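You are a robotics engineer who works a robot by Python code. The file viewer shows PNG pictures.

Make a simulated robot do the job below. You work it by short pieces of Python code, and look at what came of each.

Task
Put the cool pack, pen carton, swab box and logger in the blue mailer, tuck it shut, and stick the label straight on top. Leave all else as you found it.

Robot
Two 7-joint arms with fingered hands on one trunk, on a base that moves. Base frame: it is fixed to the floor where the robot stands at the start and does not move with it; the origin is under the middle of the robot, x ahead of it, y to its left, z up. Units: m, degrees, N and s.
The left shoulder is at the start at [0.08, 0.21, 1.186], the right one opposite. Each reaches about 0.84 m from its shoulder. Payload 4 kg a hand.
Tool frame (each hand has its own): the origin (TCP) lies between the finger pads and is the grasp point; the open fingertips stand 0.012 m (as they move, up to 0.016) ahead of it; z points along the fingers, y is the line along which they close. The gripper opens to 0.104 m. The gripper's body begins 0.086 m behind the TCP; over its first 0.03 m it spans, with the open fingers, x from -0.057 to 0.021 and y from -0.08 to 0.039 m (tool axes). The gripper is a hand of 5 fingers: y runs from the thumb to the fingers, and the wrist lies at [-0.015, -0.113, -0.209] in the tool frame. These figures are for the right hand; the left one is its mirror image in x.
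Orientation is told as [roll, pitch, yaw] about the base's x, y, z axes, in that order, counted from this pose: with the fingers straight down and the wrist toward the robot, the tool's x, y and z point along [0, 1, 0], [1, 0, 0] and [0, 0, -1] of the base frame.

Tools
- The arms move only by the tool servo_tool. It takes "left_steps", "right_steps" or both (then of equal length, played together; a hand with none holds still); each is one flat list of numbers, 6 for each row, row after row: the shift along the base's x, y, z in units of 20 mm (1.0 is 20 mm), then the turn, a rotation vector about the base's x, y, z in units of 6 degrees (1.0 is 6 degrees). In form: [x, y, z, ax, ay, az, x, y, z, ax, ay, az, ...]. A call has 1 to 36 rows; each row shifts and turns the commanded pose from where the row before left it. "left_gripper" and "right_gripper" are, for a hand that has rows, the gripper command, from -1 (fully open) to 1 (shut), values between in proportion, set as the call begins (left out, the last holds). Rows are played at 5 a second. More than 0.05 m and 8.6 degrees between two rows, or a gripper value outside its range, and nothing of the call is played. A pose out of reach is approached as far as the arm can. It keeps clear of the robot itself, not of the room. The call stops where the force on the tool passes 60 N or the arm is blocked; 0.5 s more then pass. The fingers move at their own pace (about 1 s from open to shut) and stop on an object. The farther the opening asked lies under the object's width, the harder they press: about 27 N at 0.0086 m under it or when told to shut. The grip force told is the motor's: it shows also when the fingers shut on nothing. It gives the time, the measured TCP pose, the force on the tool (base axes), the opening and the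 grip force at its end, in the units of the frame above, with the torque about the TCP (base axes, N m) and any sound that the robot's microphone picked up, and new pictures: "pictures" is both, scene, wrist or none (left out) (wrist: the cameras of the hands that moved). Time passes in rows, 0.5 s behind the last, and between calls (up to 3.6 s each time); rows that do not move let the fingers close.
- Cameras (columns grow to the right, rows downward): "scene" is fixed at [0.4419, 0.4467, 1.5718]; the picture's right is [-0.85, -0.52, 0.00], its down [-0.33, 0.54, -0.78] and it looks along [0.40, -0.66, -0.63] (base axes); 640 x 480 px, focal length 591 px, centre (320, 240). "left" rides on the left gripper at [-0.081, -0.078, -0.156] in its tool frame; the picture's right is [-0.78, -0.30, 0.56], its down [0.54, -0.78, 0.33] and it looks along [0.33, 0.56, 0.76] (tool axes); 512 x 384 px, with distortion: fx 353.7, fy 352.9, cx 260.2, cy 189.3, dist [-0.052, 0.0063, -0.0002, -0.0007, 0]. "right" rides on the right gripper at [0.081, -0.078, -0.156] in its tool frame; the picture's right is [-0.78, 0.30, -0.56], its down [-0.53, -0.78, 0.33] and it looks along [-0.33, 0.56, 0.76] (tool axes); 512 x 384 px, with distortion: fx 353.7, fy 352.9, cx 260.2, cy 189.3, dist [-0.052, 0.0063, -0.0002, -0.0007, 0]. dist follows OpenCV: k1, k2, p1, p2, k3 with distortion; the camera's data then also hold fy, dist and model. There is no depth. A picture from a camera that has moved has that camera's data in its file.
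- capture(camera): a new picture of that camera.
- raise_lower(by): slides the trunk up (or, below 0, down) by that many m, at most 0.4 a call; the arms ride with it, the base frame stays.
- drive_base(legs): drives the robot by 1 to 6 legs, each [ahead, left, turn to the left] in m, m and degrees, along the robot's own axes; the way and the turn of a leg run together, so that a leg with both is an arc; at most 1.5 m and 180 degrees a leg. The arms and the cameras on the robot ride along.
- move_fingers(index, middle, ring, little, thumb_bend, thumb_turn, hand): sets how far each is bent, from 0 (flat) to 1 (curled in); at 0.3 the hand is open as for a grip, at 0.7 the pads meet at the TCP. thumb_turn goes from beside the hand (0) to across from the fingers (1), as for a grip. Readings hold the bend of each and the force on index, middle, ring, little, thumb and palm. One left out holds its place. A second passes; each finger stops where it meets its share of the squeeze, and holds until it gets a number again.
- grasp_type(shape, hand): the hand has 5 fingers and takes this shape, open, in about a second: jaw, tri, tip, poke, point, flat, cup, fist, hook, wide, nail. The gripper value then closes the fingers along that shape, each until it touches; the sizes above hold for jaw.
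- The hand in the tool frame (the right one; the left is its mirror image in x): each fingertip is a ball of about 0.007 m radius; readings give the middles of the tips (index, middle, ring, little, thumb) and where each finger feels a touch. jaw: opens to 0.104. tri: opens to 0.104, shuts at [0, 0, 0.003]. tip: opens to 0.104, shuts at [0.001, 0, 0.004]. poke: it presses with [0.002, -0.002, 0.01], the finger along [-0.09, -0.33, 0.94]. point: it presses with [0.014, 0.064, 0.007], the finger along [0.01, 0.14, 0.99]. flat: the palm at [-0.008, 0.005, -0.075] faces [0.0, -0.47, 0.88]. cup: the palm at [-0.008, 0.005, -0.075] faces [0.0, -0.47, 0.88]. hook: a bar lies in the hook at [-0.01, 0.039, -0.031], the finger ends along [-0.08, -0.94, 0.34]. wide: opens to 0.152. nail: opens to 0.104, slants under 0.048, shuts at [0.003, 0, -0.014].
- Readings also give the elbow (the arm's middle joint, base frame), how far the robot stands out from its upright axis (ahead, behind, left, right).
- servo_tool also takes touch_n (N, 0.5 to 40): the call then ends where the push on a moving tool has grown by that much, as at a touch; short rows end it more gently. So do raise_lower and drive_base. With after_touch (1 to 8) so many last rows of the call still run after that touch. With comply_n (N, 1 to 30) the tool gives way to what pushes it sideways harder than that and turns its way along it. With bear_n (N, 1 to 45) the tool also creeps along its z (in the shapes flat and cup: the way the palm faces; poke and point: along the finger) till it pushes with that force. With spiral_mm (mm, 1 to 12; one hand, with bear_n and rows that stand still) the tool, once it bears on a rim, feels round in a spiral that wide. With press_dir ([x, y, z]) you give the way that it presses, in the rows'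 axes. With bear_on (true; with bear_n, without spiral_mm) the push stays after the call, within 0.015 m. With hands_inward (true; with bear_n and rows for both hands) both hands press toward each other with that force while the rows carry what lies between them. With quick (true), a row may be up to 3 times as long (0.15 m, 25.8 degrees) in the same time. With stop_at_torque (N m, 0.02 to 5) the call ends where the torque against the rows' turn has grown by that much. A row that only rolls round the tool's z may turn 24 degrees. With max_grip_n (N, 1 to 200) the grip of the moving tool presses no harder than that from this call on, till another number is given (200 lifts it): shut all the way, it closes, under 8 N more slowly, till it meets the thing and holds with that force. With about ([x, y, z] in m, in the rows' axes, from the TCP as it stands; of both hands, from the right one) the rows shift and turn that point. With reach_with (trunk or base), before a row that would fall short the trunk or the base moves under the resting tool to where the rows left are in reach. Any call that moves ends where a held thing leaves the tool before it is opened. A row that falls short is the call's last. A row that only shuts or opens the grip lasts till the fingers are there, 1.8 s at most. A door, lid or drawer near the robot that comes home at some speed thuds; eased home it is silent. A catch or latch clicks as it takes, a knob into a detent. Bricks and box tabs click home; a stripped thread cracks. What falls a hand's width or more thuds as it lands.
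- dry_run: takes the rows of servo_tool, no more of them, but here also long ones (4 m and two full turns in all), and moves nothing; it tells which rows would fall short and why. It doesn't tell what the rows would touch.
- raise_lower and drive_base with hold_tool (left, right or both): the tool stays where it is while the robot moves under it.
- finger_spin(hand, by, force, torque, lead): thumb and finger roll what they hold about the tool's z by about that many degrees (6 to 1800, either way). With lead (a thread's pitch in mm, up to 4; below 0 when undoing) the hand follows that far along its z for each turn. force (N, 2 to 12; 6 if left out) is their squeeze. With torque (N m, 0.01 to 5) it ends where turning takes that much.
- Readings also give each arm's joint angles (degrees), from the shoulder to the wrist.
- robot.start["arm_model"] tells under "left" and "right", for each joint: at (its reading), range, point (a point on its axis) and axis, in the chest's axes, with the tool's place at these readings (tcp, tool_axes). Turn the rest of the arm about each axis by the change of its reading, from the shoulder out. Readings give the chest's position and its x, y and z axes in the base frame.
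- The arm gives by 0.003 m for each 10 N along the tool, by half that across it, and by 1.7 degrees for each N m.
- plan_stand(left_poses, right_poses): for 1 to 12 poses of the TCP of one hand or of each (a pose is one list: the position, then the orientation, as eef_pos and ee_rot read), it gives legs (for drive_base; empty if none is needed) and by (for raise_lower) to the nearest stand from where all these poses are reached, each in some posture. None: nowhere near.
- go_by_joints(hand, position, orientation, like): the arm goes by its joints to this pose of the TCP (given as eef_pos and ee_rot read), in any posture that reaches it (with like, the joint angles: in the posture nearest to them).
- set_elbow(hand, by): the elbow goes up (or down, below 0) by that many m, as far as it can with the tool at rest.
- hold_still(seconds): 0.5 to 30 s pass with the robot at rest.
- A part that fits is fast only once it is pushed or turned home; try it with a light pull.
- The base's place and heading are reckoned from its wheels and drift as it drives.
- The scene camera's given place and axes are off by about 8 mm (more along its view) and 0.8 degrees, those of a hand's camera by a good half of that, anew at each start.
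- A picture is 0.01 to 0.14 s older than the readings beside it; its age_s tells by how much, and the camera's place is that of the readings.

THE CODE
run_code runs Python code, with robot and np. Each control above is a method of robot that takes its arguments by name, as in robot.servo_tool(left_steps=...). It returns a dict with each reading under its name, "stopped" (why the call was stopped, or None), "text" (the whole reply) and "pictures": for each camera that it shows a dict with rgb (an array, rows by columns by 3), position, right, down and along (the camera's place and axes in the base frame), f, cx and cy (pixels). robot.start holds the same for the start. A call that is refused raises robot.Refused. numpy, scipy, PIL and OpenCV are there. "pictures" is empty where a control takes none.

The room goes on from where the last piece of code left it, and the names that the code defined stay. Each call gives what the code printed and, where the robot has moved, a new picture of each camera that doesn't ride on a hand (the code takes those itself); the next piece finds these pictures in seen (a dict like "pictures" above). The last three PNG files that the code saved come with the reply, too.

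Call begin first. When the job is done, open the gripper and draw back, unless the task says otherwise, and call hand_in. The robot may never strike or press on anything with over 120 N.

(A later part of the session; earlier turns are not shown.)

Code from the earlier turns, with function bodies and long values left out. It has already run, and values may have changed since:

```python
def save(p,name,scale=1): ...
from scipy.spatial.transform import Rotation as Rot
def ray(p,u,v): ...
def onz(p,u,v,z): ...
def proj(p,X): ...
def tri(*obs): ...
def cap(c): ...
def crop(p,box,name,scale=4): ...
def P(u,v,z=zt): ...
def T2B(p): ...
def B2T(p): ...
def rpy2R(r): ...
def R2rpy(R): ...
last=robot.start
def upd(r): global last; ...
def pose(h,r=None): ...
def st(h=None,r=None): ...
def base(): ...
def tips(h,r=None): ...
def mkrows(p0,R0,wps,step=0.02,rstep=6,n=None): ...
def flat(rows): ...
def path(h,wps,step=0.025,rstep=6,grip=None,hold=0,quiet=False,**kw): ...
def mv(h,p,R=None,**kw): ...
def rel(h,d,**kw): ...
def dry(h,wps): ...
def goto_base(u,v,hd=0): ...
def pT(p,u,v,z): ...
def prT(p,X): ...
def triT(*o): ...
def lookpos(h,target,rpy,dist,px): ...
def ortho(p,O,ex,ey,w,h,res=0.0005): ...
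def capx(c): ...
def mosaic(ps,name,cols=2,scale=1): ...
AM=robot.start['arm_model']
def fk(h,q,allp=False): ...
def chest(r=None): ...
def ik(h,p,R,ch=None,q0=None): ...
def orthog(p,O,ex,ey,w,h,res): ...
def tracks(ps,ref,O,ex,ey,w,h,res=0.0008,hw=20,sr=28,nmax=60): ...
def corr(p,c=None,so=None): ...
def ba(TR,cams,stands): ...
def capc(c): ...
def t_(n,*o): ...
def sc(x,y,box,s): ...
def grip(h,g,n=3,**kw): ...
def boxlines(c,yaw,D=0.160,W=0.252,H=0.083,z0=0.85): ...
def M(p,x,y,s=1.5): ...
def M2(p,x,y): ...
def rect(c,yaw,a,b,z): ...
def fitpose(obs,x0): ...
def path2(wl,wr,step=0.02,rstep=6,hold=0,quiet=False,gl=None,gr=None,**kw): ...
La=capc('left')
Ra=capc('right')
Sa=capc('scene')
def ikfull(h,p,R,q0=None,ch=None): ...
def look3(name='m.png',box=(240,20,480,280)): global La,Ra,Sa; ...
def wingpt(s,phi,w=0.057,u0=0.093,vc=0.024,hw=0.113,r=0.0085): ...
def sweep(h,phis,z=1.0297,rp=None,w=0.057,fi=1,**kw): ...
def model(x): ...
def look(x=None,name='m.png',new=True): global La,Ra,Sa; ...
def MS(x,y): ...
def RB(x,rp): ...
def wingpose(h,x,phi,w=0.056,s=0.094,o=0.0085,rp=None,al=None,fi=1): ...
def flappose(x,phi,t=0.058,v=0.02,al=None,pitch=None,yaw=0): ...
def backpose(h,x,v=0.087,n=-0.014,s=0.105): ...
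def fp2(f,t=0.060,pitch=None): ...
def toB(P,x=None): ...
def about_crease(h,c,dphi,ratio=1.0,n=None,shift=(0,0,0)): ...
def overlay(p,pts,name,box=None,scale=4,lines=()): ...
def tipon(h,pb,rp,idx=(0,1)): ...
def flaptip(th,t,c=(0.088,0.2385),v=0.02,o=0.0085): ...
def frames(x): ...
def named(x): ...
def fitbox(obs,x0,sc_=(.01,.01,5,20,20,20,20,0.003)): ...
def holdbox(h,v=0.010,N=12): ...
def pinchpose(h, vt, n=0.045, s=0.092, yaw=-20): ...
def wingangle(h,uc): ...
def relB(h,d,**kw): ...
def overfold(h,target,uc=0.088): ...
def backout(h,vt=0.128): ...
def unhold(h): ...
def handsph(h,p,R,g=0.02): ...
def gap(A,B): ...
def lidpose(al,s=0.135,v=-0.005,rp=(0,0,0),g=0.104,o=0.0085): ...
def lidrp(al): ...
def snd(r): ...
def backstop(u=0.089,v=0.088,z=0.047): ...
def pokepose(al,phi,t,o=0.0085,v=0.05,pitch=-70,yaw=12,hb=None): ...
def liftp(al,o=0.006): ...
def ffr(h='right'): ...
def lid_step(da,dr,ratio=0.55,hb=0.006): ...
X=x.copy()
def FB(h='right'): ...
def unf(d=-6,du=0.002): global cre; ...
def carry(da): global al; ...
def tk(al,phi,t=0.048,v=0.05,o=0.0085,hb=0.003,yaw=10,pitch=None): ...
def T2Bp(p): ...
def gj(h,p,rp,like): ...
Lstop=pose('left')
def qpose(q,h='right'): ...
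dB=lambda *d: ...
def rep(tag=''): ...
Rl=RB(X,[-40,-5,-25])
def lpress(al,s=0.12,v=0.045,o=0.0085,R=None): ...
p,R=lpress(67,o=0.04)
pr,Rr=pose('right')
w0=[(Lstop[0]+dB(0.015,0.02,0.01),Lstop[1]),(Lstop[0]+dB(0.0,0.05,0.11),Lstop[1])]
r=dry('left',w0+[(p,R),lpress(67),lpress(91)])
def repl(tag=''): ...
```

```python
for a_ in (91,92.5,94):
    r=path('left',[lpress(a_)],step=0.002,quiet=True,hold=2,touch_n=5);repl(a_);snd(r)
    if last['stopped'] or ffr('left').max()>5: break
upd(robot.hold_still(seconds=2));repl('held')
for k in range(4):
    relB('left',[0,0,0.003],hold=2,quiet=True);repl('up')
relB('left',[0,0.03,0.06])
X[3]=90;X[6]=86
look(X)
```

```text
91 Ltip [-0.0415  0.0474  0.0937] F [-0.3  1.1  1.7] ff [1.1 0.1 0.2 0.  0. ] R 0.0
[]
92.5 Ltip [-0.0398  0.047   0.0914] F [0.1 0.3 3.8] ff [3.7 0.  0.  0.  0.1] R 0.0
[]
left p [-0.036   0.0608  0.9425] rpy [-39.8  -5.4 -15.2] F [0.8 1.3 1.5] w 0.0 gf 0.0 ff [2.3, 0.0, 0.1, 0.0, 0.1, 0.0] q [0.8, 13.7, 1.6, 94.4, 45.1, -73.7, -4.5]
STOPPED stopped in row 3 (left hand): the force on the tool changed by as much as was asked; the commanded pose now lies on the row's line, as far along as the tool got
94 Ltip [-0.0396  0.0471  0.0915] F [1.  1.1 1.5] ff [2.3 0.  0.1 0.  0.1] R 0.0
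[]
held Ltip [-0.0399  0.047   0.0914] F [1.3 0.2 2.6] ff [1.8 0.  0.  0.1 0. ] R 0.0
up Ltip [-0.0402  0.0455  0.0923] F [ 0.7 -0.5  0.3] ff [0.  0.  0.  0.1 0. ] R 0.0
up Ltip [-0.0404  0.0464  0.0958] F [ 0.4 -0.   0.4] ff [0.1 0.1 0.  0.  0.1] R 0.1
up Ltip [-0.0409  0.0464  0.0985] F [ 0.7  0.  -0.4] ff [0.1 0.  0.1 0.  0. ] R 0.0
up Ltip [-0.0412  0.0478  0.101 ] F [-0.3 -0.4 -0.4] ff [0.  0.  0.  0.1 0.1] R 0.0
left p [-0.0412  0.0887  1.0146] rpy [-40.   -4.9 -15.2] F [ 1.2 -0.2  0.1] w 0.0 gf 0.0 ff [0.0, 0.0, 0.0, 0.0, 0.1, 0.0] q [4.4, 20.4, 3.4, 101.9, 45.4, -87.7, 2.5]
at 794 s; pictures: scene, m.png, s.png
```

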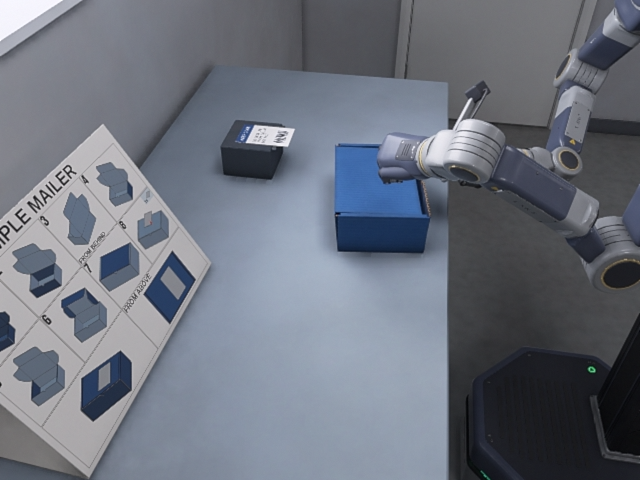

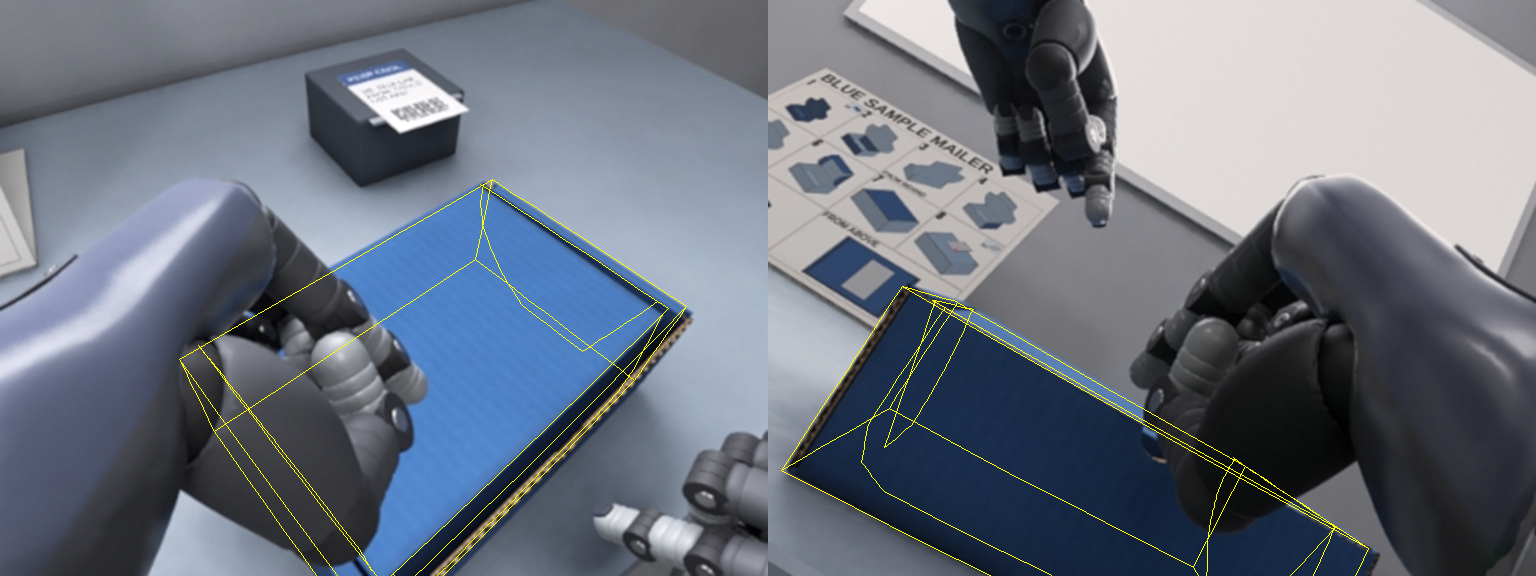

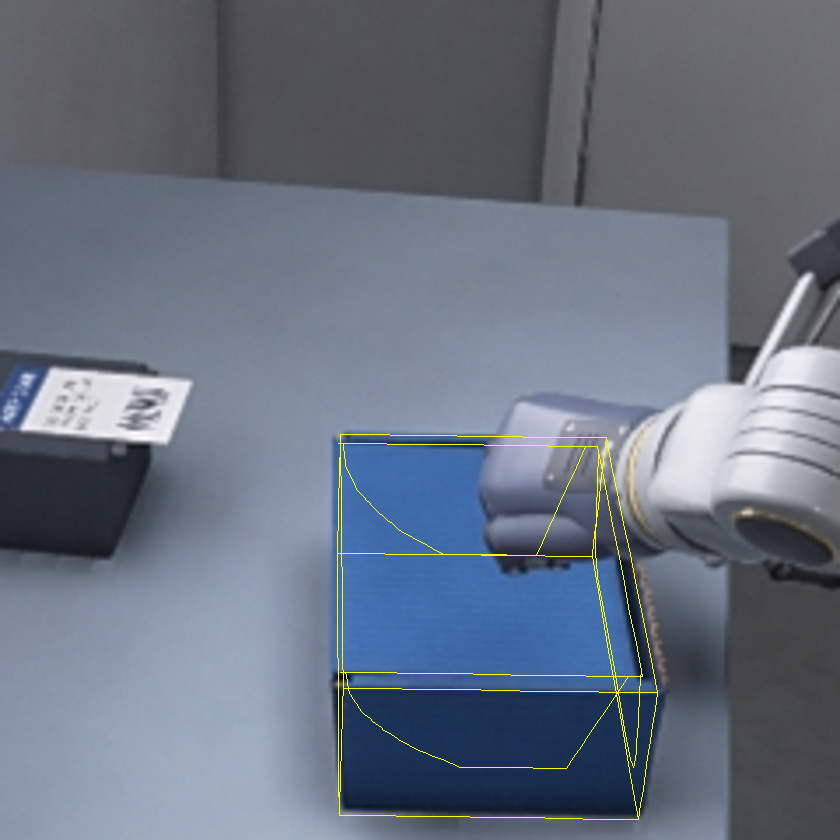

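```python
path('right',[(np.array([-0.13,-0.08,1.02]),[5,-50,22]),(np.array([-0.07,-0.2,1.07]),[15,-22,32])])
path('left',[(np.array([-0.08,0.25,1.07]),[-18,-22,-28])])
upd(robot.hold_still(seconds=5))
look(None)
```

```text
right p [-0.0703 -0.2002  1.0687] rpy [ 15.1 -22.2  31.8] F [0.2 0.5 0. ] w 0.0 gf 0.1 ff [0.0, 0.1, 0.0, 0.0, 0.0, 0.0] q [84.2, 89.2, -102.4, 108.9, -50.2, 26.2, 144.1]
left p [-0.0809  0.2509  1.0712] rpy [-17.4 -22.1 -28.1] F [ 1.  -1.   0.7] w 0.0 gf 0.1 ff [0.1, 0.0, 0.0, 0.0, 0.0, 0.1] q [25.3, 24.9, 12.8, 109.5, 58.6, -106.4, -30.5]
at 805 s; pictures: scene, m.png, s.png
```

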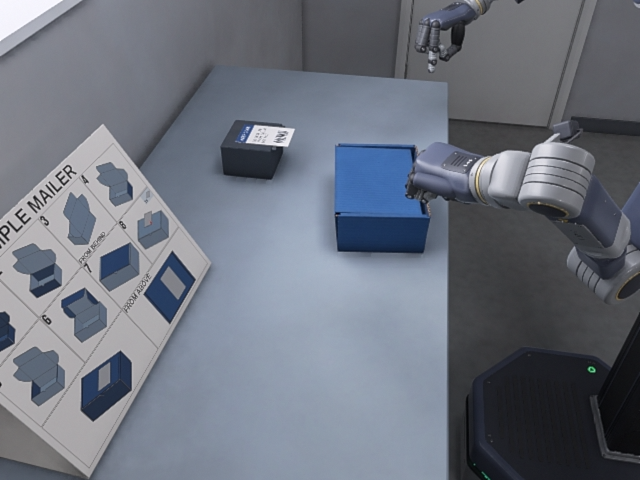

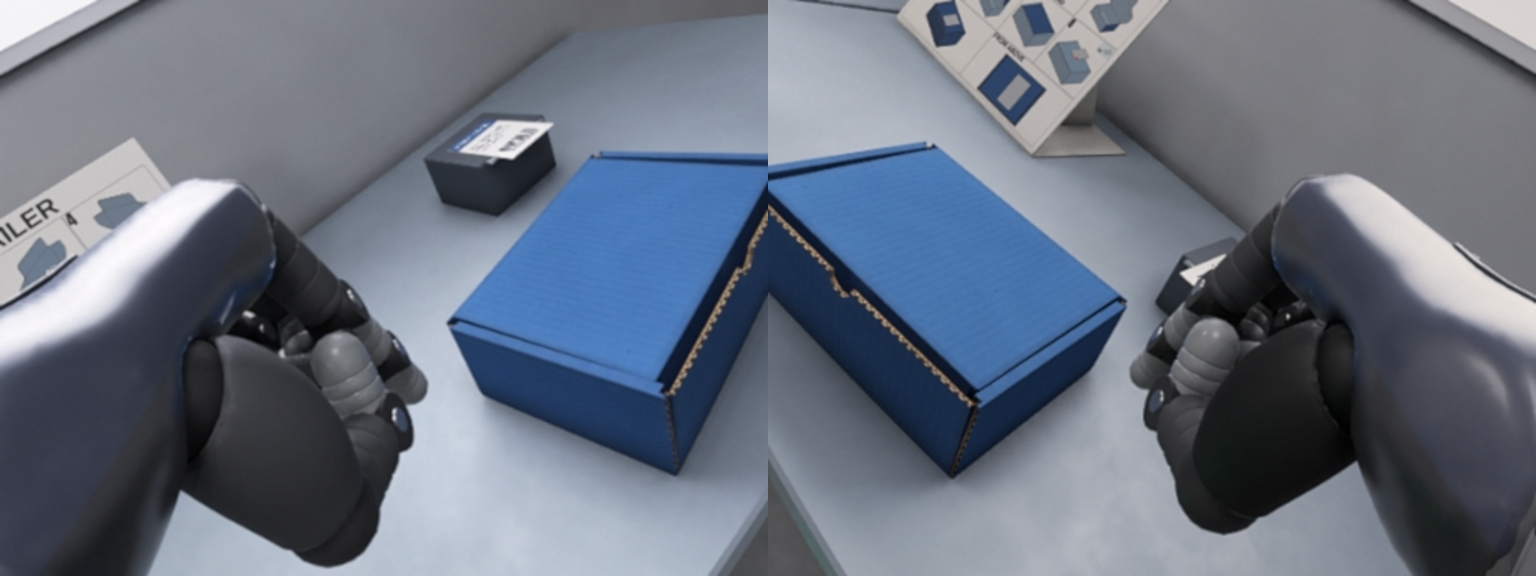

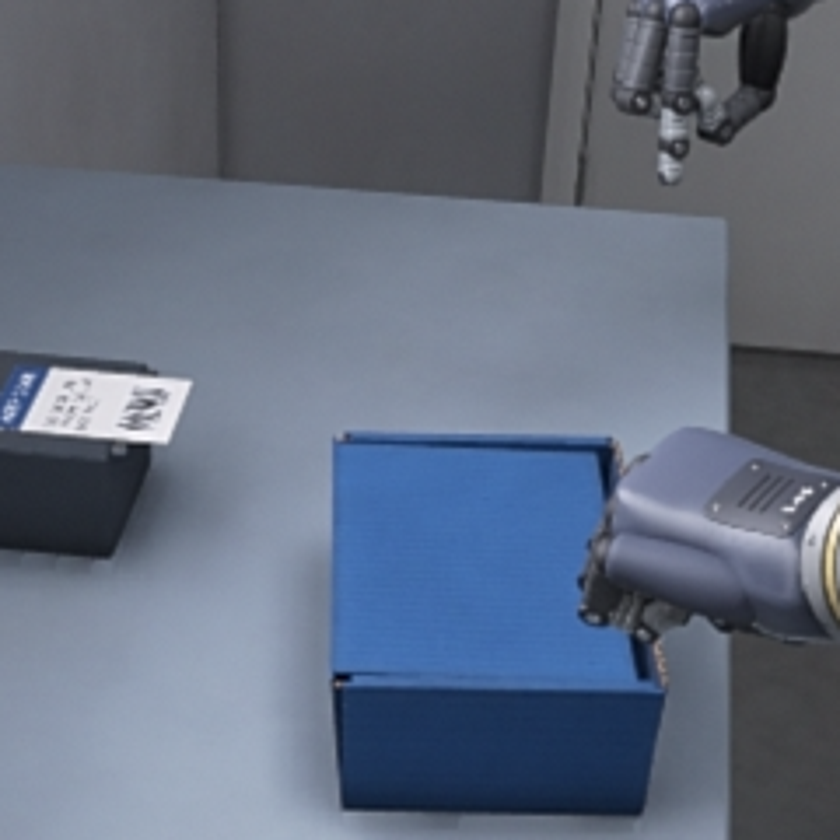

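```python
overlay(La,[],'a.png',(270,60,512,330),4,())
overlay(Ra,[],'b.png',(0,80,250,330),4,())
```

```text
at 805 s; pictures: a.png, b.png
```

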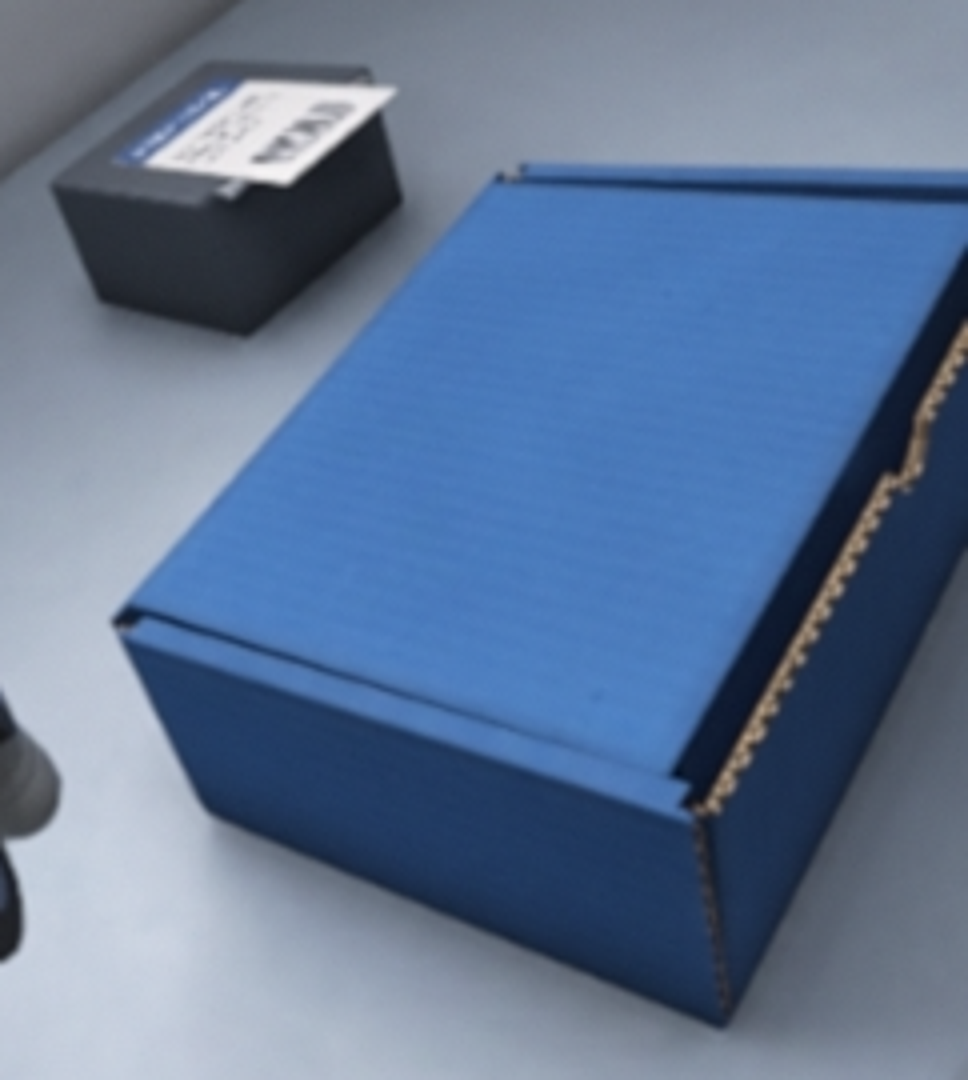

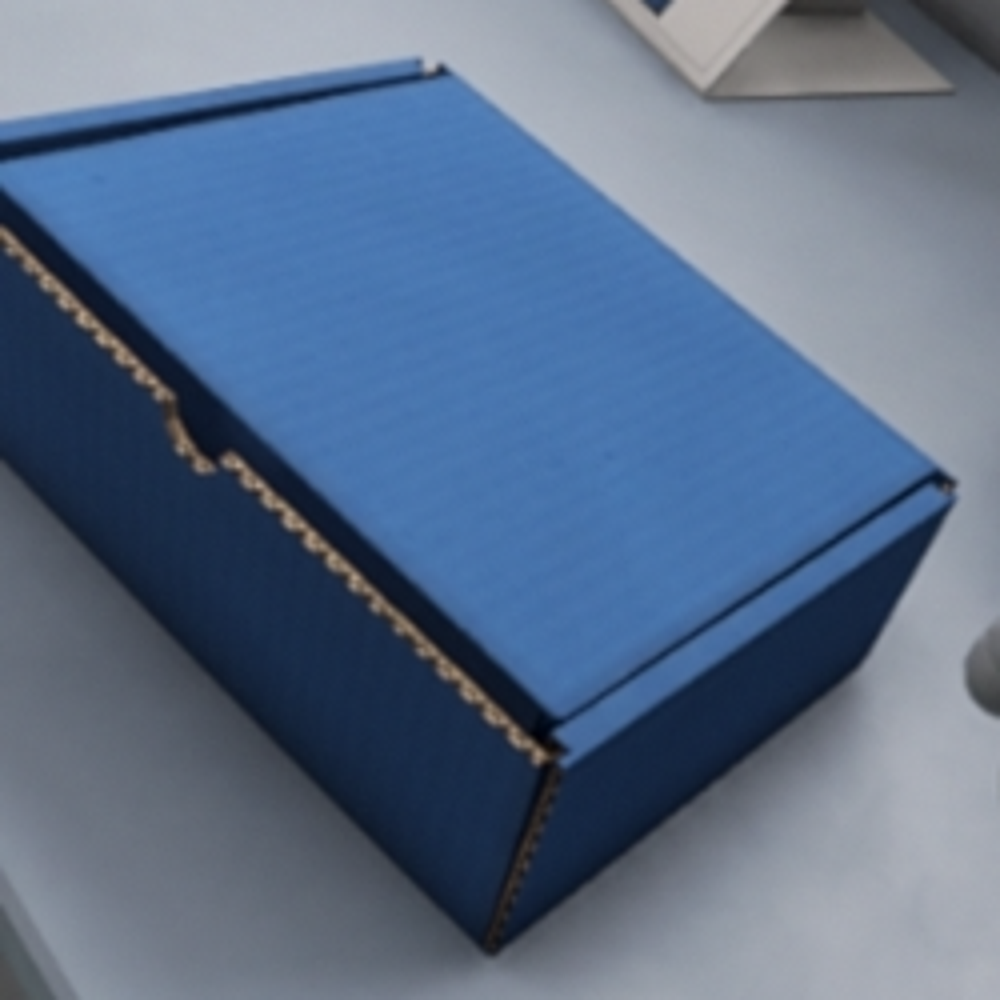

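```python
A=lambda x,y:(La,270+(x+0.5)/4-0.5,60+(y+0.5)/4-0.5)
Bq=lambda x,y:(Ra,0+(x+0.5)/4-0.5,80+(y+0.5)/4-0.5)
t_('label nearR',A(397,90),MS(193,378));t_('label nearL',A(290,184),MS(168,444));t_('label farR',A(226,80),MS(19,367))
t_('printer FLb',A(246,336),MS(111,557))
obs=[('FLb',A(724,1030)),('BLb',A(205,808)),('FRb',Bq(492,955)),('BRb',Bq(866,664)),('FLb',MS(642,815)),('BLb',MS(342,809)),('hingeL',A(130,604)),('hingeR',A(496,180)),('hingeR',Bq(942,472)),('hingeL',Bq(448,68)),('lidR',Bq(552,718)),('lidL',A(672,772)),('lidR',MS(598,450)),('lidL',MS(638,678))]
x=fitbox(obs,X)
print([rpy for rpy in []])
for rp,tg,d,px in [([10,-35,25],[0.27,-0.12,0.92],0.26,(150,200)),([20,-60,50],[0.25,-0.12,0.92],0.26,(150,220))]:
    p=lookpos('right',tg,rp,d,px);print(p,ikfull('right',p,rp))
```

```text
label nearR [ 0.2107 -0.1493  0.9291] [0.0021, 0.0021]
label nearL [ 0.2106 -0.0765  0.9255] [0.0009, 0.0009]
label farR [ 0.326  -0.1563  0.9228] [0.0009, 0.0009]
printer FLb [ 0.2436 -0.0539  0.855 ] [0.0008, 0.0008]
fit [  0.0093   0.0168   8.7773  91.044  100.      96.      86.       0.0051] res [-0.8  1.4  0.6  2.3  1.7  1.8 -1.   1.6 -1.1  1.2 -0.9  1.3  0.8 -0.9  1.1 -0.7 -2.5 -1.2 -0.8  3.3  1.6 -0.1 -0.2 -0.1 -0.5  0.1 -0.1  0.7]
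[]
[ 0.2401 -0.209   0.9571] (array([ 24.,  66., -73.,  17., -29.,  39.,  92.]), 0.0, 'elbow', array([-0.217, -0.325,  1.141]), 'wrist', array([ 0.071, -0.343,  1.055]))
[ 0.2655 -0.2153  0.9327] (array([ 20.,  64., -80.,   2.,   0.,  65.,  70.]), 110.0, 'elbow', array([-0.212, -0.307,  1.133]), 'wrist', array([ 0.053, -0.373,  1.007]))
at 805 s; pictures: none, as the robot has not moved
```

```python
X=x.copy();Bx,Ld,Wg,Fp=frames(X)
def Rup(yaw=35,tilt=0,lyaw=0):
    R0=np.array([[0,0,1],[-1,0,0],[0,-1,0]],float)  # columns x,y,z of the tool: palm up, fingers along +u
    return Rot.from_euler('z',lyaw,degrees=True).as_matrix()@Rot.from_euler('y',tilt,degrees=True).as_matrix()@Rot.from_euler('z',yaw,degrees=True).as_matrix()@R0
rng=np.random.default_rng(0)
rg=np.array(AM['right']['range'])
for nm,p,R in [('pick',[0.222,-0.118,0.926],Rup(35)),('place',Bx(-0.045,-0.02,0.112),Rup(35,14,9))]:
    S=[]
    for k in range(25):
        q0=rng.uniform(rg[:,0]*0.9,rg[:,1]*0.9);q0[0]=rng.uniform(-10,80);q0[1]=rng.uniform(10,80)
        o=ikfull('right',p,R,q0=q0)
        if o[1]<0.5: S.append(o)
    print(nm,len(S))
    for o in sorted(S,key=lambda o:o[3][2])[::2]: print(o)
```

```text
pick 24
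(array([   5.,   45.,   -6.,   40., -135.,   47.,  -55.]), 0.0, 'elbow', array([-0.26 , -0.216,  1.042]), 'wrist', array([ 0.041, -0.222,  1.035]))
(array([ 14.,  47., -29.,  40.,  58., -42., 131.]), 0.0, 'elbow', array([-0.258, -0.257,  1.051]), 'wrist', array([ 0.041, -0.229,  1.036]))
(array([ -10.,   49.,   38.,   40., -159.,   53.,  -68.]), 0.0, 'elbow', array([-0.246, -0.147,  1.059]), 'wrist', array([ 0.043, -0.228,  1.041]))
(array([  22.,   53.,  -59.,   40., -101.,   34.,  -44.]), 0.0, 'elbow', array([-0.247, -0.3  ,  1.079]), 'wrist', array([ 0.04 , -0.225,  1.035]))
(array([ 23.,  54., -61.,  40.,  81., -33., 136.]), 0.0, 'elbow', array([-0.246, -0.306,  1.084]), 'wrist', array([ 0.042, -0.231,  1.038]))
(array([ 25.,  60., -80.,  40., -82.,  26., -44.]), 0.0, 'elbow', array([-0.232, -0.324,  1.115]), 'wrist', array([ 0.042, -0.227,  1.038]))
(array([ 25.,  63., -87.,  40., 106., -24., 135.]), 0.0, 'elbow', array([-0.224, -0.328,  1.131]), 'wrist', array([ 0.044, -0.225,  1.042]))
(array([ 25.,  67., -98.,  40., -59.,  20., -49.]), 0.0, 'elbow', array([-0.215, -0.332,  1.153]), 'wrist', array([ 0.044, -0.226,  1.042]))
(array([-19.,  68., 101.,  40., -22., -53.,  86.]), 0.0, 'elbow', array([-0.198, -0.088,  1.159]), 'wrist', array([ 0.044, -0.222,  1.041]))
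(array([  24.,   72., -112.,   40.,  147.,  -16.,  119.]), 0.0, 'elbow', array([-0.202, -0.331,  1.183]), 'wrist', array([ 0.043, -0.23 ,  1.041]))
(array([  22.,   75., -121.,   40.,  -12.,   15.,  -73.]), 0.0, 'elbow', array([-0.193, -0.323,  1.2  ]), 'wrist', array([ 0.043, -0.227,  1.041]))
(array([  20.,   77., -129.,   40.,    8.,   15.,  -85.]), 0.0, 'elbow', array([-0.185, -0.313,  1.213]), 'wrist', array([ 0.041, -0.224,  1.037]))
place 24
(array([ -8.,  11.,  -4., 104.,  27., -82., 155.]), 0.0, 'elbow', array([-0.419, -0.192,  0.97 ]), 'wrist', array([-0.162, -0.137,  1.115]))
(array([  -5.,   11.,   -7.,  104., -153.,   81.,  -24.]), 0.0, 'elbow', array([-0.419, -0.195,  0.97 ]), 'wrist', array([-0.161, -0.139,  1.114]))
(array([ 11.,  12., -26., 104.,  29., -80., 159.]), 0.0, 'elbow', array([-0.414, -0.213,  0.971]), 'wrist', array([-0.162, -0.136,  1.114]))
(array([  8.,  12., -21., 104.,  29., -80., 158.]), 0.0, 'elbow', array([-0.414, -0.209,  0.971]), 'wrist', array([-0.16 , -0.143,  1.116]))
(array([ 20.,  13., -36., 104.,  31., -79., 161.]), 0.0, 'elbow', array([-0.412, -0.225,  0.972]), 'wrist', array([-0.162, -0.138,  1.114]))
(array([ 36.,  18., -57., 104.,  35., -75., 167.]), 0.0, 'elbow', array([-0.4  , -0.258,  0.979]), 'wrist', array([-0.162, -0.136,  1.115]))
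(array([ 45.,  24., -70., 104.,  38., -71., 172.]), 0.0, 'elbow', array([-0.389, -0.291,  0.991]), 'wrist', array([-0.161, -0.139,  1.115]))
(array([  50.,   56.,  -99.,  104., -130.,   49.,   18.]), 0.0, 'elbow', array([-0.312, -0.401,  1.103]), 'wrist', array([-0.159, -0.143,  1.117]))
(array([-67.,  73., 111., 104., -25., -83.,  87.]), 0.0, 'elbow', array([-0.36 ,  0.077,  1.187]), 'wrist', array([-0.161, -0.137,  1.116]))
(array([-55.,  94., 129., 104., -39., -70.,  67.]), 0.0, 'elbow', array([-0.297,  0.056,  1.302]), 'wrist', array([-0.161, -0.137,  1.116]))
(array([  20.,  106., -144.,  104.,  164.,   14.,  141.]), 0.0, 'elbow', array([-0.195, -0.306,  1.366]), 'wrist', array([-0.159, -0.139,  1.118]))
(array([-40., 107., 147., 104., -48., -56.,  51.]), 0.0, 'elbow', array([-0.247, -0.008,  1.372]), 'wrist', array([-0.161, -0.139,  1.116]))
at 805 s; pictures: none, as the robot has not moved
```

```python
RU=Rup(35);axh=RU@np.array([0.015,0.113,0.209]);axh/=np.linalg.norm(axh)
Pt=np.array([0.09,-0.22,1.07])
wp=[(Pt,Rot.from_rotvec(axh*np.radians(-a)).as_matrix()@RU) for a in (170,120,60,0)]
print(R2rpy(wp[0][1]))
r=dry('right',wp+[(np.array([0.15,-0.16,0.99]),RU),(np.array([0.222,-0.118,0.926]),RU)])
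if 'every row' in r['text']:
    upd(robot.grasp_type(shape='tri',hand='right'))
    path('right',wp,grip=0.3)
    path('right',[(np.array([0.16,-0.15,1.0]),RU)])
    look(None)
```

```text
[  6.3384 -32.5222  20.4514]
right hand would fall short: row 14 (row 14: the arm would meet the robot's body; short by 0.0 m and 7.0 degrees; another posture of the arm reaches the last pose; with reach_with the robot looks for a place from which the rows are in reach)
right fingertips at the last pose, as now bent (base frame): [[1.103, -0.466, 0.925], [1.067, -0.502, 0.93], [1.049, -0.5, 0.933], [1.036, -0.498, 0.934], [1.083, -0.505, 0.929]]
at 805 s; pictures: scene
```

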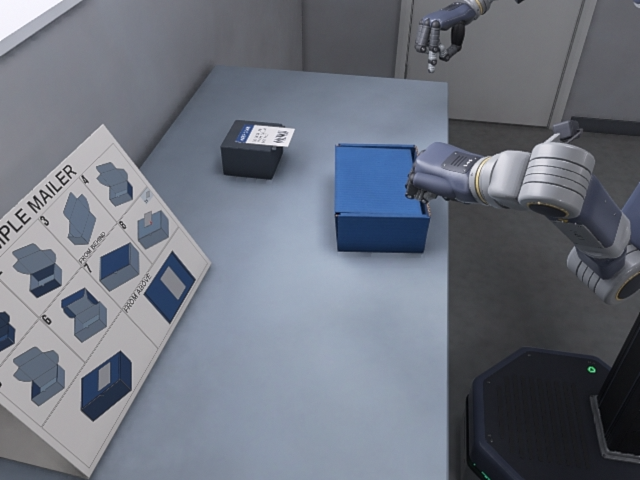

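```python
best=None
for Pt in [(0.15,-0.22,1.04),(0.12,-0.28,1.02),(0.15,-0.18,1.08),(0.05,-0.28,1.0),(0.18,-0.25,1.06)]:
    Pt=np.array(Pt);wp=[(Pt,Rot.from_rotvec(axh*np.radians(-a)).as_matrix()@RU) for a in (170,120,60,0)]
    r=dry('right',wp+[(np.array([0.16,-0.15,1.0]),RU),(np.array([0.222,-0.118,0.926]),RU)])
    if 'every row' in r['text']: best=wp;print(Pt);break
```

```text
right hand would fall short: row 20, 21, 22, 23, 24, 25, 26, 27, 28 (row 20: the arm would meet the robot's body; short by 0.0 m and 3.0 degrees; another posture of the arm reaches the last pose; with reach_with the robot looks for a place from which the rows are in reach)
right fingertips at the last pose, as now bent (base frame): [[1.103, -0.466, 0.925], [1.067, -0.502, 0.93], [1.049, -0.5, 0.933], [1.035, -0.499, 0.934], [1.082, -0.505, 0.929]]
right hand would fall short: row 20, 21, 22, 23, 24, 25, 26, 27, 28 (row 20: the arm would meet the robot's body; short by 0.0 m and 3.0 degrees; another posture of the arm reaches the last pose; with reach_with the robot looks for a place from which the rows are in reach)
right fingertips at the last pose, as now bent (base frame): [[1.103, -0.466, 0.925], [1.067, -0.502, 0.93], [1.049, -0.5, 0.933], [1.036, -0.498, 0.934], [1.083, -0.505, 0.929]]
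right hand would fall short: row 14 (row 14: the arm would meet the robot's body; short by 0.0 m and 7.0 degrees; another posture of the arm reaches the last pose; with reach_with the robot looks for a place from which the rows are in reach)
right fingertips at the last pose, as now bent (base frame): [[1.103, -0.466, 0.925], [1.067, -0.502, 0.93], [1.049, -0.5, 0.933], [1.035, -0.498, 0.934], [1.082, -0.505, 0.929]]
right hand would fall short: row 22, 23, 24, 25, 26, 27 (row 22: the arm would meet the robot's body; short by 0.0 m and 7.0 degrees; another posture of the arm reaches the last pose; with reach_with the robot looks for a place from which the rows are in reach)
right fingertips at the last pose, as now bent (base frame): [[1.103, -0.466, 0.925], [1.067, -0.502, 0.93], [1.049, -0.5, 0.933], [1.036, -0.498, 0.934], [1.083, -0.505, 0.929]]
right hand would fall short: row 19, 20, 21, 22, 23, 24, 25, 26, 27, 28, 29 (row 19: the arm would meet the robot's body; short by 0.0 m and 4.0 degrees; another posture of the arm reaches the last pose; with reach_with the robot looks for a place from which the rows are in reach)
right fingertips at the last pose, as now bent (base frame): [[1.103, -0.466, 0.925], [1.067, -0.502, 0.93], [1.049, -0.5, 0.933], [1.036, -0.499, 0.934], [1.083, -0.505, 0.929]]
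at 805 s; pictures: scene
```

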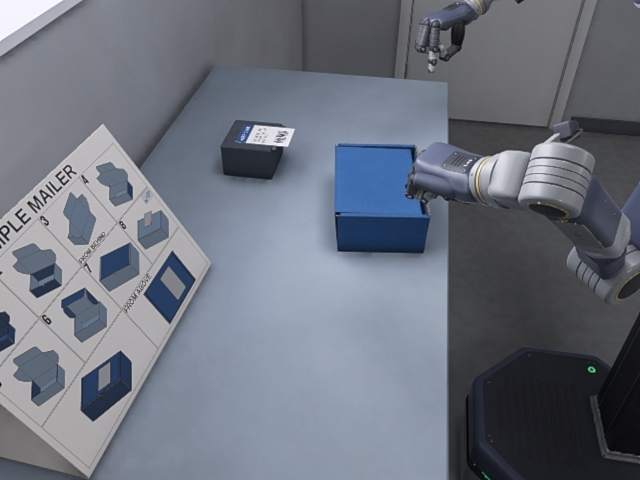

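```python
Pt=np.array([0.09,-0.22,1.07])
wp=[(Pt,Rot.from_rotvec(axh*np.radians(-a)).as_matrix()@RU) for a in (170,120,60,0)]
upd(robot.grasp_type(shape='tri',hand='right'))
for w in wp:
    path('right',[w],grip=0.3)
    if last['stopped']: break
if not last['stopped']:
    path('right',[(np.array([0.16,-0.15,1.0]),RU)],hold=2)
look(None)
```

```text
right p [ 0.0901 -0.2201  1.0707] rpy [  6.4 -32.2  20.5] F [-1.  -0.1  0.1] w 0.0356 gf 0.1 ff [0.0, 0.0, 0.0, 0.0, 0.0, 0.1] q [62.3, 93.5, -111.0, 90.5, -49.9, -0.9, 149.4]
right p [ 0.0898 -0.2221  1.069 ] rpy [ 46.3  -9.4 -19.8] F [ 1.  -0.3  0.4] w 0.0357 gf 0.1 ff [0.0, 0.0, 0.1, 0.0, 0.0, 0.1] q [60.1, 98.9, -116.8, 90.5, 7.7, -4.6, 147.1]
right p [ 0.0903 -0.2169  1.0701] rpy [ 70.4  37.9 -43.9] F [-0.6  0.8  0.1] w 0.0357 gf 0.0 ff [0.0, 0.0, 0.0, 0.0, 0.1, 0.1] q [57.8, 47.6, -59.1, 90.6, 55.8, -59.4, 99.6]
right p [ 0.0894 -0.2212  1.0696] rpy [   5.3   89.9 -139.8] F [-0.1  0.3  0.1] w 0.0357 gf 0.0 ff [0.1, 0.0, 0.0, 0.0, 0.0, 0.0] q [52.6, 42.2, -48.6, 90.4, 59.9, -69.9, 151.0]
right p [ 0.1604 -0.1502  1.0006] rpy [ 65.6  89.8 -79.5] F [-0.3  0.1 -1.1] w 0.0357 gf 0.1 ff [0.1, 0.0, 0.1, 0.0, 0.0, 0.0] q [35.9, 43.6, -49.9, 71.8, 55.7, -53.0, 150.9]
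at 819 s; pictures: scene, m.png, s.png
```

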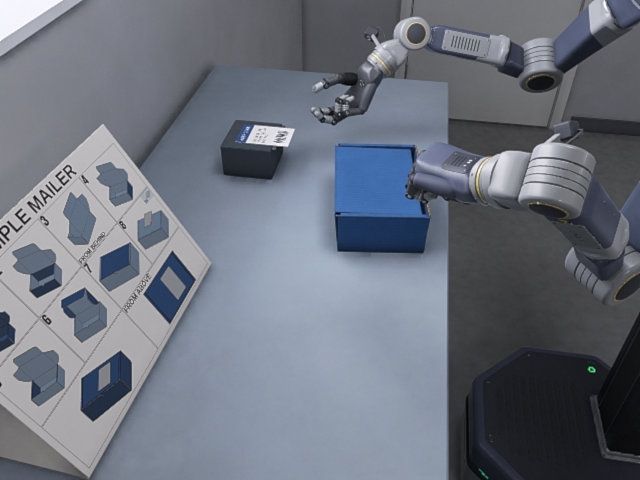

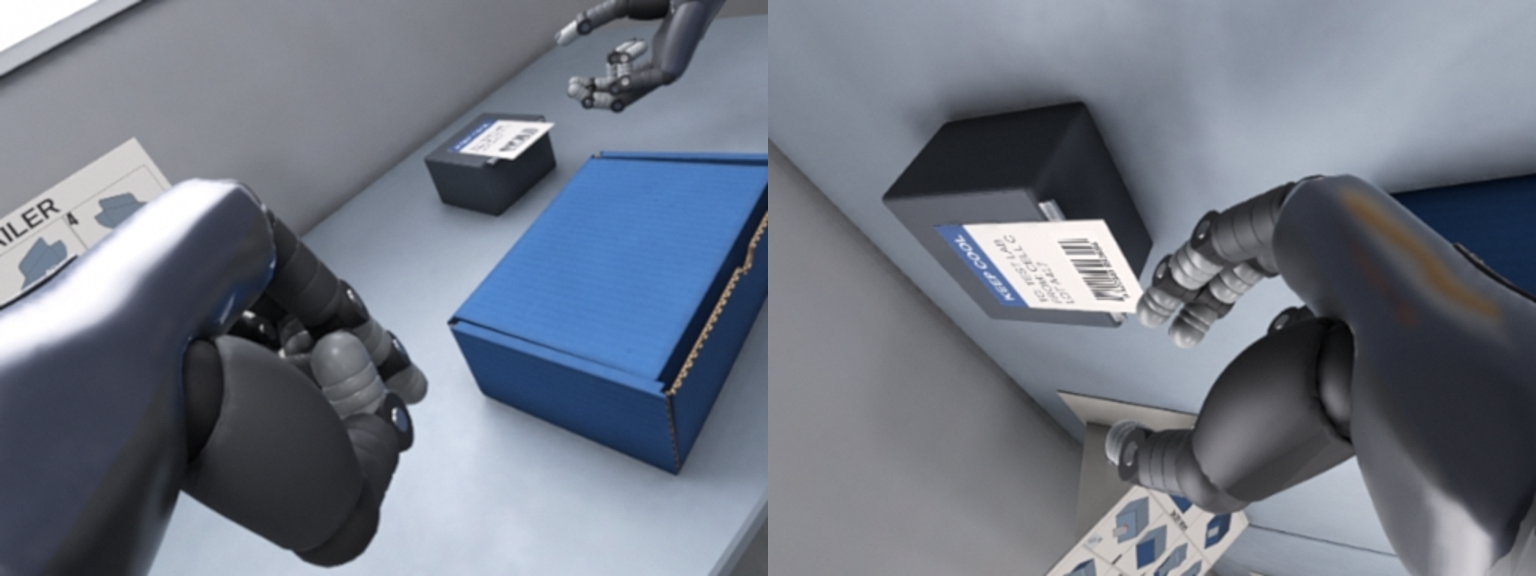

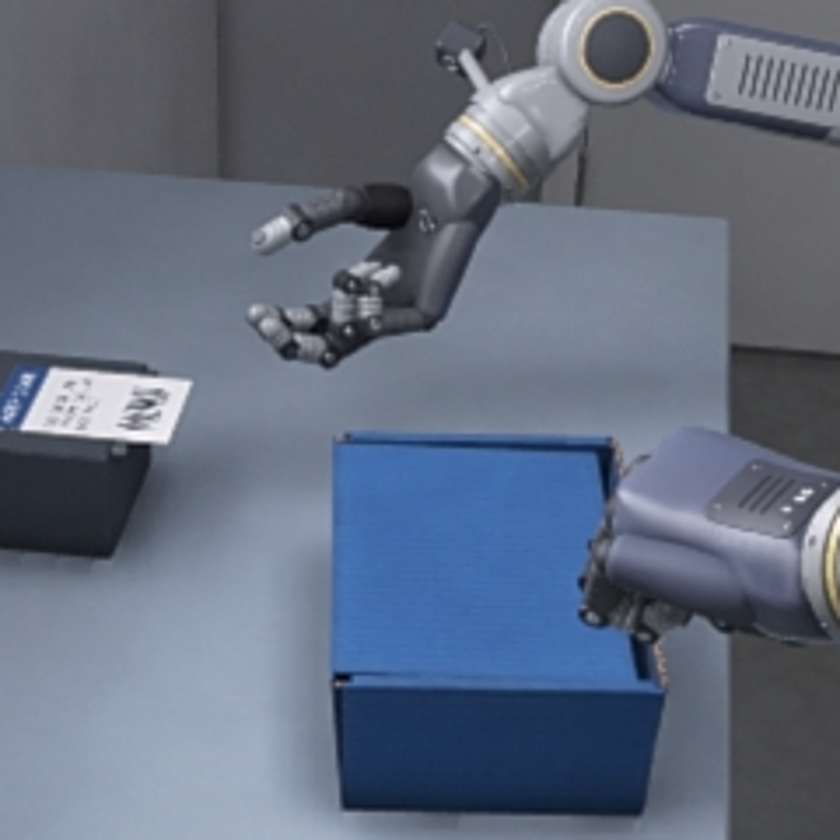

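```python
R1=Ra
overlay(R1,[],'a.png',(60,50,290,250),4.5,())
path('right',[(np.array([0.185,-0.19,0.99]),RU),(np.array([0.195,-0.19,0.925]),RU)],step=0.012,hold=2,touch_n=4)
R2=capc('right')
overlay(R2,[],'b.png',None,2,())
```

```text
right p [ 0.1956 -0.1896  0.9245] rpy [134.7  89.6 -10.4] F [-0.2  0.3  0.6] w 0.0357 gf 0.1 ff [0.0, 0.1, 0.1, 0.1, 0.1, 0.0] q [31.5, 45.7, -46.6, 49.3, 70.4, -43.9, 128.3]
at 824 s; pictures: scene, a.png, b.png
```

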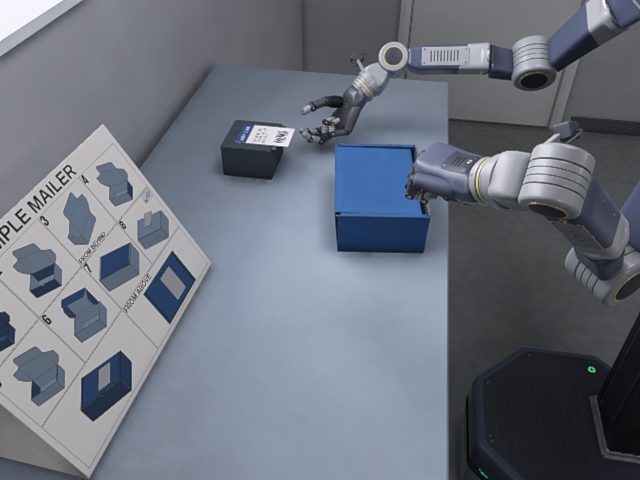

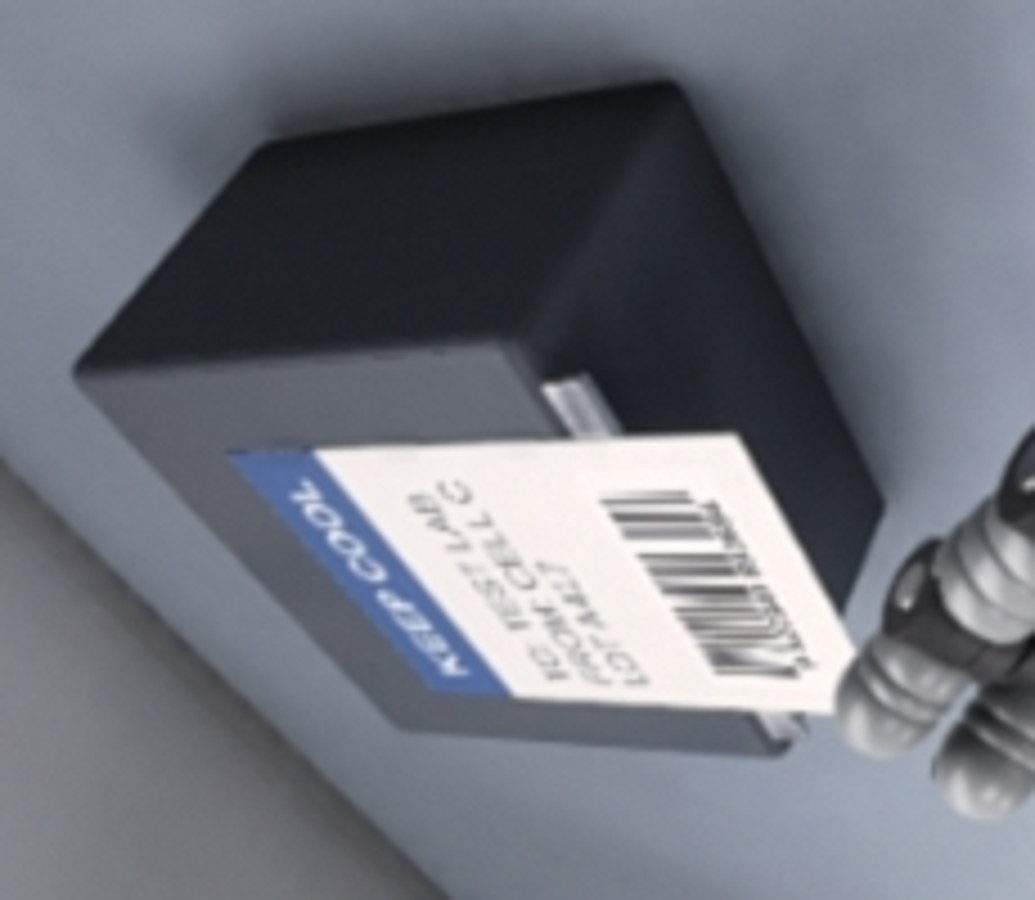

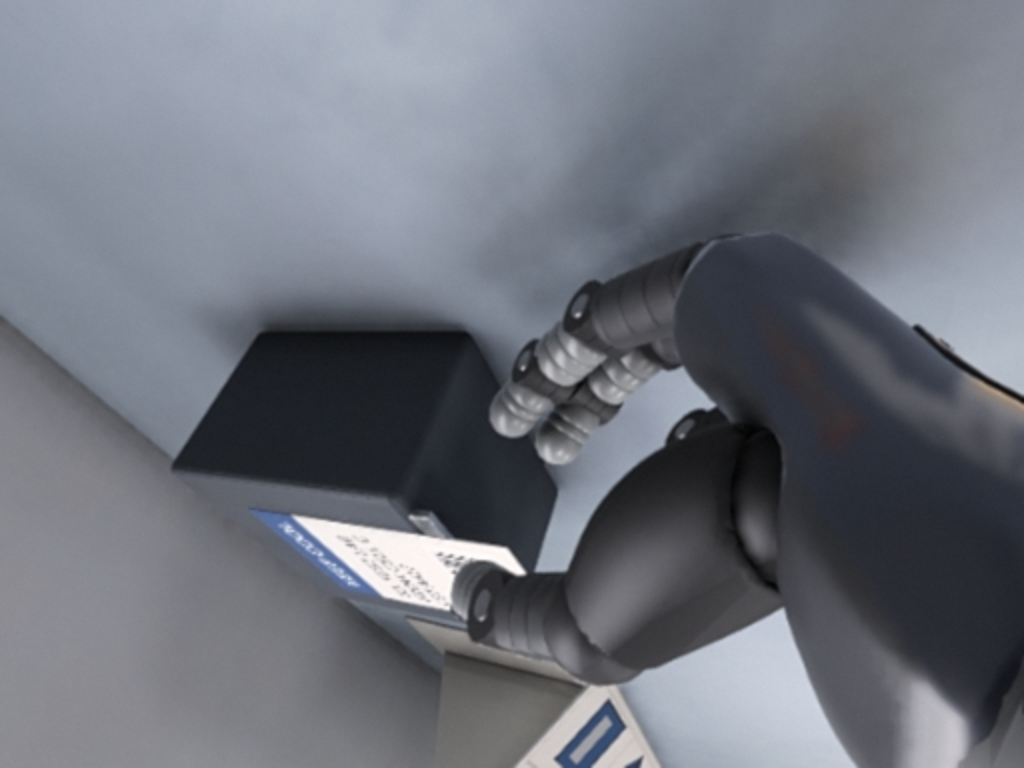

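```python
a1=lambda x,y:(R1,60+(x+0.5)/4.5-0.5,50+(y+0.5)/4.5-0.5)
a2=lambda x,y:(R2,(x+0.5)/2-0.5,(y+0.5)/2-0.5)
nR=t_('nearR',a1(737,433),a2(507,547),A(397,90),MS(193,378))
t_('nearR (right cam only)',a1(737,433),a2(507,547))
nL=t_('nearL',A(290,184),MS(168,444))
fR=t_('farR',a1(228,453),a2(250,511),A(226,80),MS(19,367))
fL=t_('farL',a1(430,693),a2(347,592),A(116,160))
t_('bar R',a1(585,374),a2(430,511));t_('printer topFR',a1(522,335),a2(408,499));t_('printer botFR',a1(678,80),a2(468,331))
ims=[ortho(p,[0.37,-0.04,0.9255],[0,-1,0],[-1,0,0],0.16,0.18,0.0004) for p in (R1,La,Sa)]
mosaic(ims,'a.png')
print(toB(tips('right')), tips('right'))
```

```text
nearR [ 0.211  -0.1543  0.9263] [0.0028, 0.0004, 0.0016, 0.0023]
nearR (right cam only) [ 0.2077 -0.1578  0.9277] [0.0012, 0.0012]
nearL [ 0.2113 -0.0797  0.9242] [0.0003, 0.0003]
farR [ 0.324  -0.1551  0.9253] [0.0008, 0.0026, 0.0022, 0.0015]
farL [ 0.3243 -0.0789  0.9265] [0.0013, 0.0021, 0.0018]
bar R [ 0.2328 -0.1687  0.924 ] [0.0011, 0.0011]
printer topFR [ 0.2356 -0.1799  0.9266] [0.0001, 0.0001]
printer botFR [ 0.2419 -0.1772  0.8533] [0.0013, 0.0013]
[[ 0.1598 -0.2386  0.0492]
 [ 0.1524 -0.2227  0.0486]
 [ 0.0927 -0.2351  0.0807]
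 [ 0.0805 -0.2271  0.0823]
 [ 0.1553 -0.2311  0.1003]] [[ 0.2036 -0.1946  0.8992]
 [ 0.1939 -0.18    0.8986]
 [ 0.1368 -0.2014  0.9307]
 [ 0.1235 -0.1954  0.9323]
 [ 0.1981 -0.1879  0.9503]]
at 824 s; pictures: a.png
```

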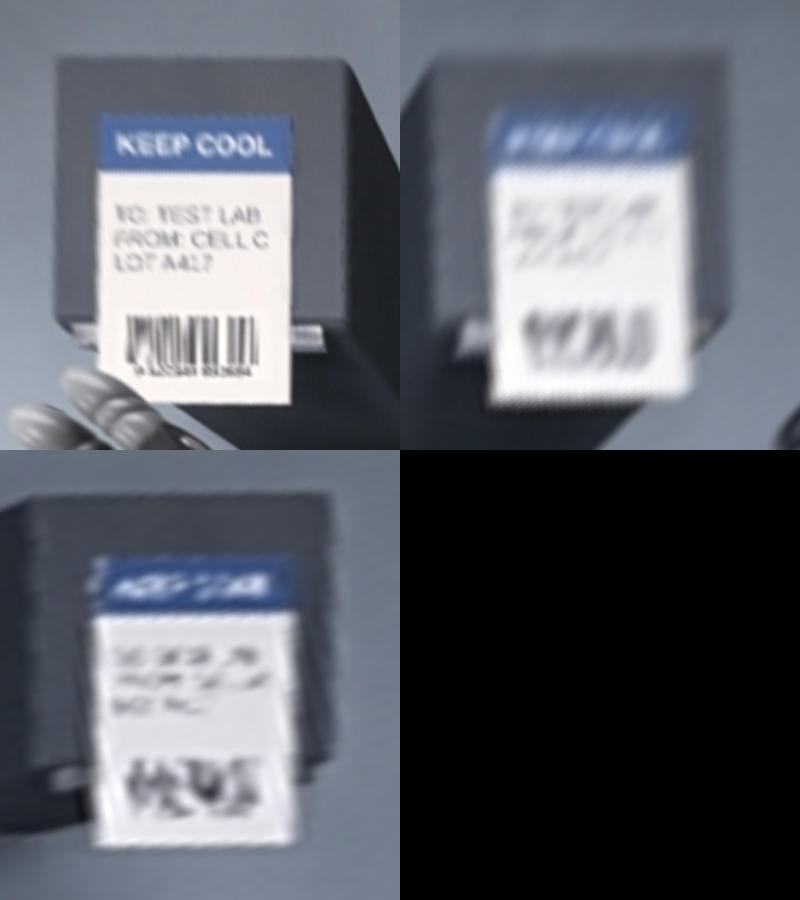

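```python
RU=Rup(28)
r=path('right',[(np.array([0.192,-0.17,0.926]),RU),(np.array([0.196,-0.134,0.926]),RU),(np.array([0.2135,-0.124,0.926]),RU)],step=0.006,hold=3,touch_n=3)
print(tips('right'))
R3=capc('right');La=capc('left');Sa=capc('scene')
mosaic([overlay(R3,[],None,(130,150,370,384),3,()),overlay(La,[],None,(270,30,430,186),4.5,())],'a.png')
overlay(Sa,[],'s.png',(215,85,355,195),6,())
```

```text
right p [ 0.2125 -0.1244  0.9281] rpy [-45.6  89.8 162.6] F [-0.5  0.7  0.3] w 0.0357 gf 0.1 ff [0.0, 0.1, 0.0, 0.0, 0.0, 0.0] q [22.6, 46.0, -49.2, 51.1, 53.8, -35.8, 154.0]
[[ 0.2196 -0.1303  0.9027]
 [ 0.2117 -0.1146  0.9022]
 [ 0.1528 -0.1293  0.9349]
 [ 0.1403 -0.1218  0.9366]
 [ 0.2154 -0.1231  0.9539]]
at 828 s; pictures: scene, a.png, s.png
```

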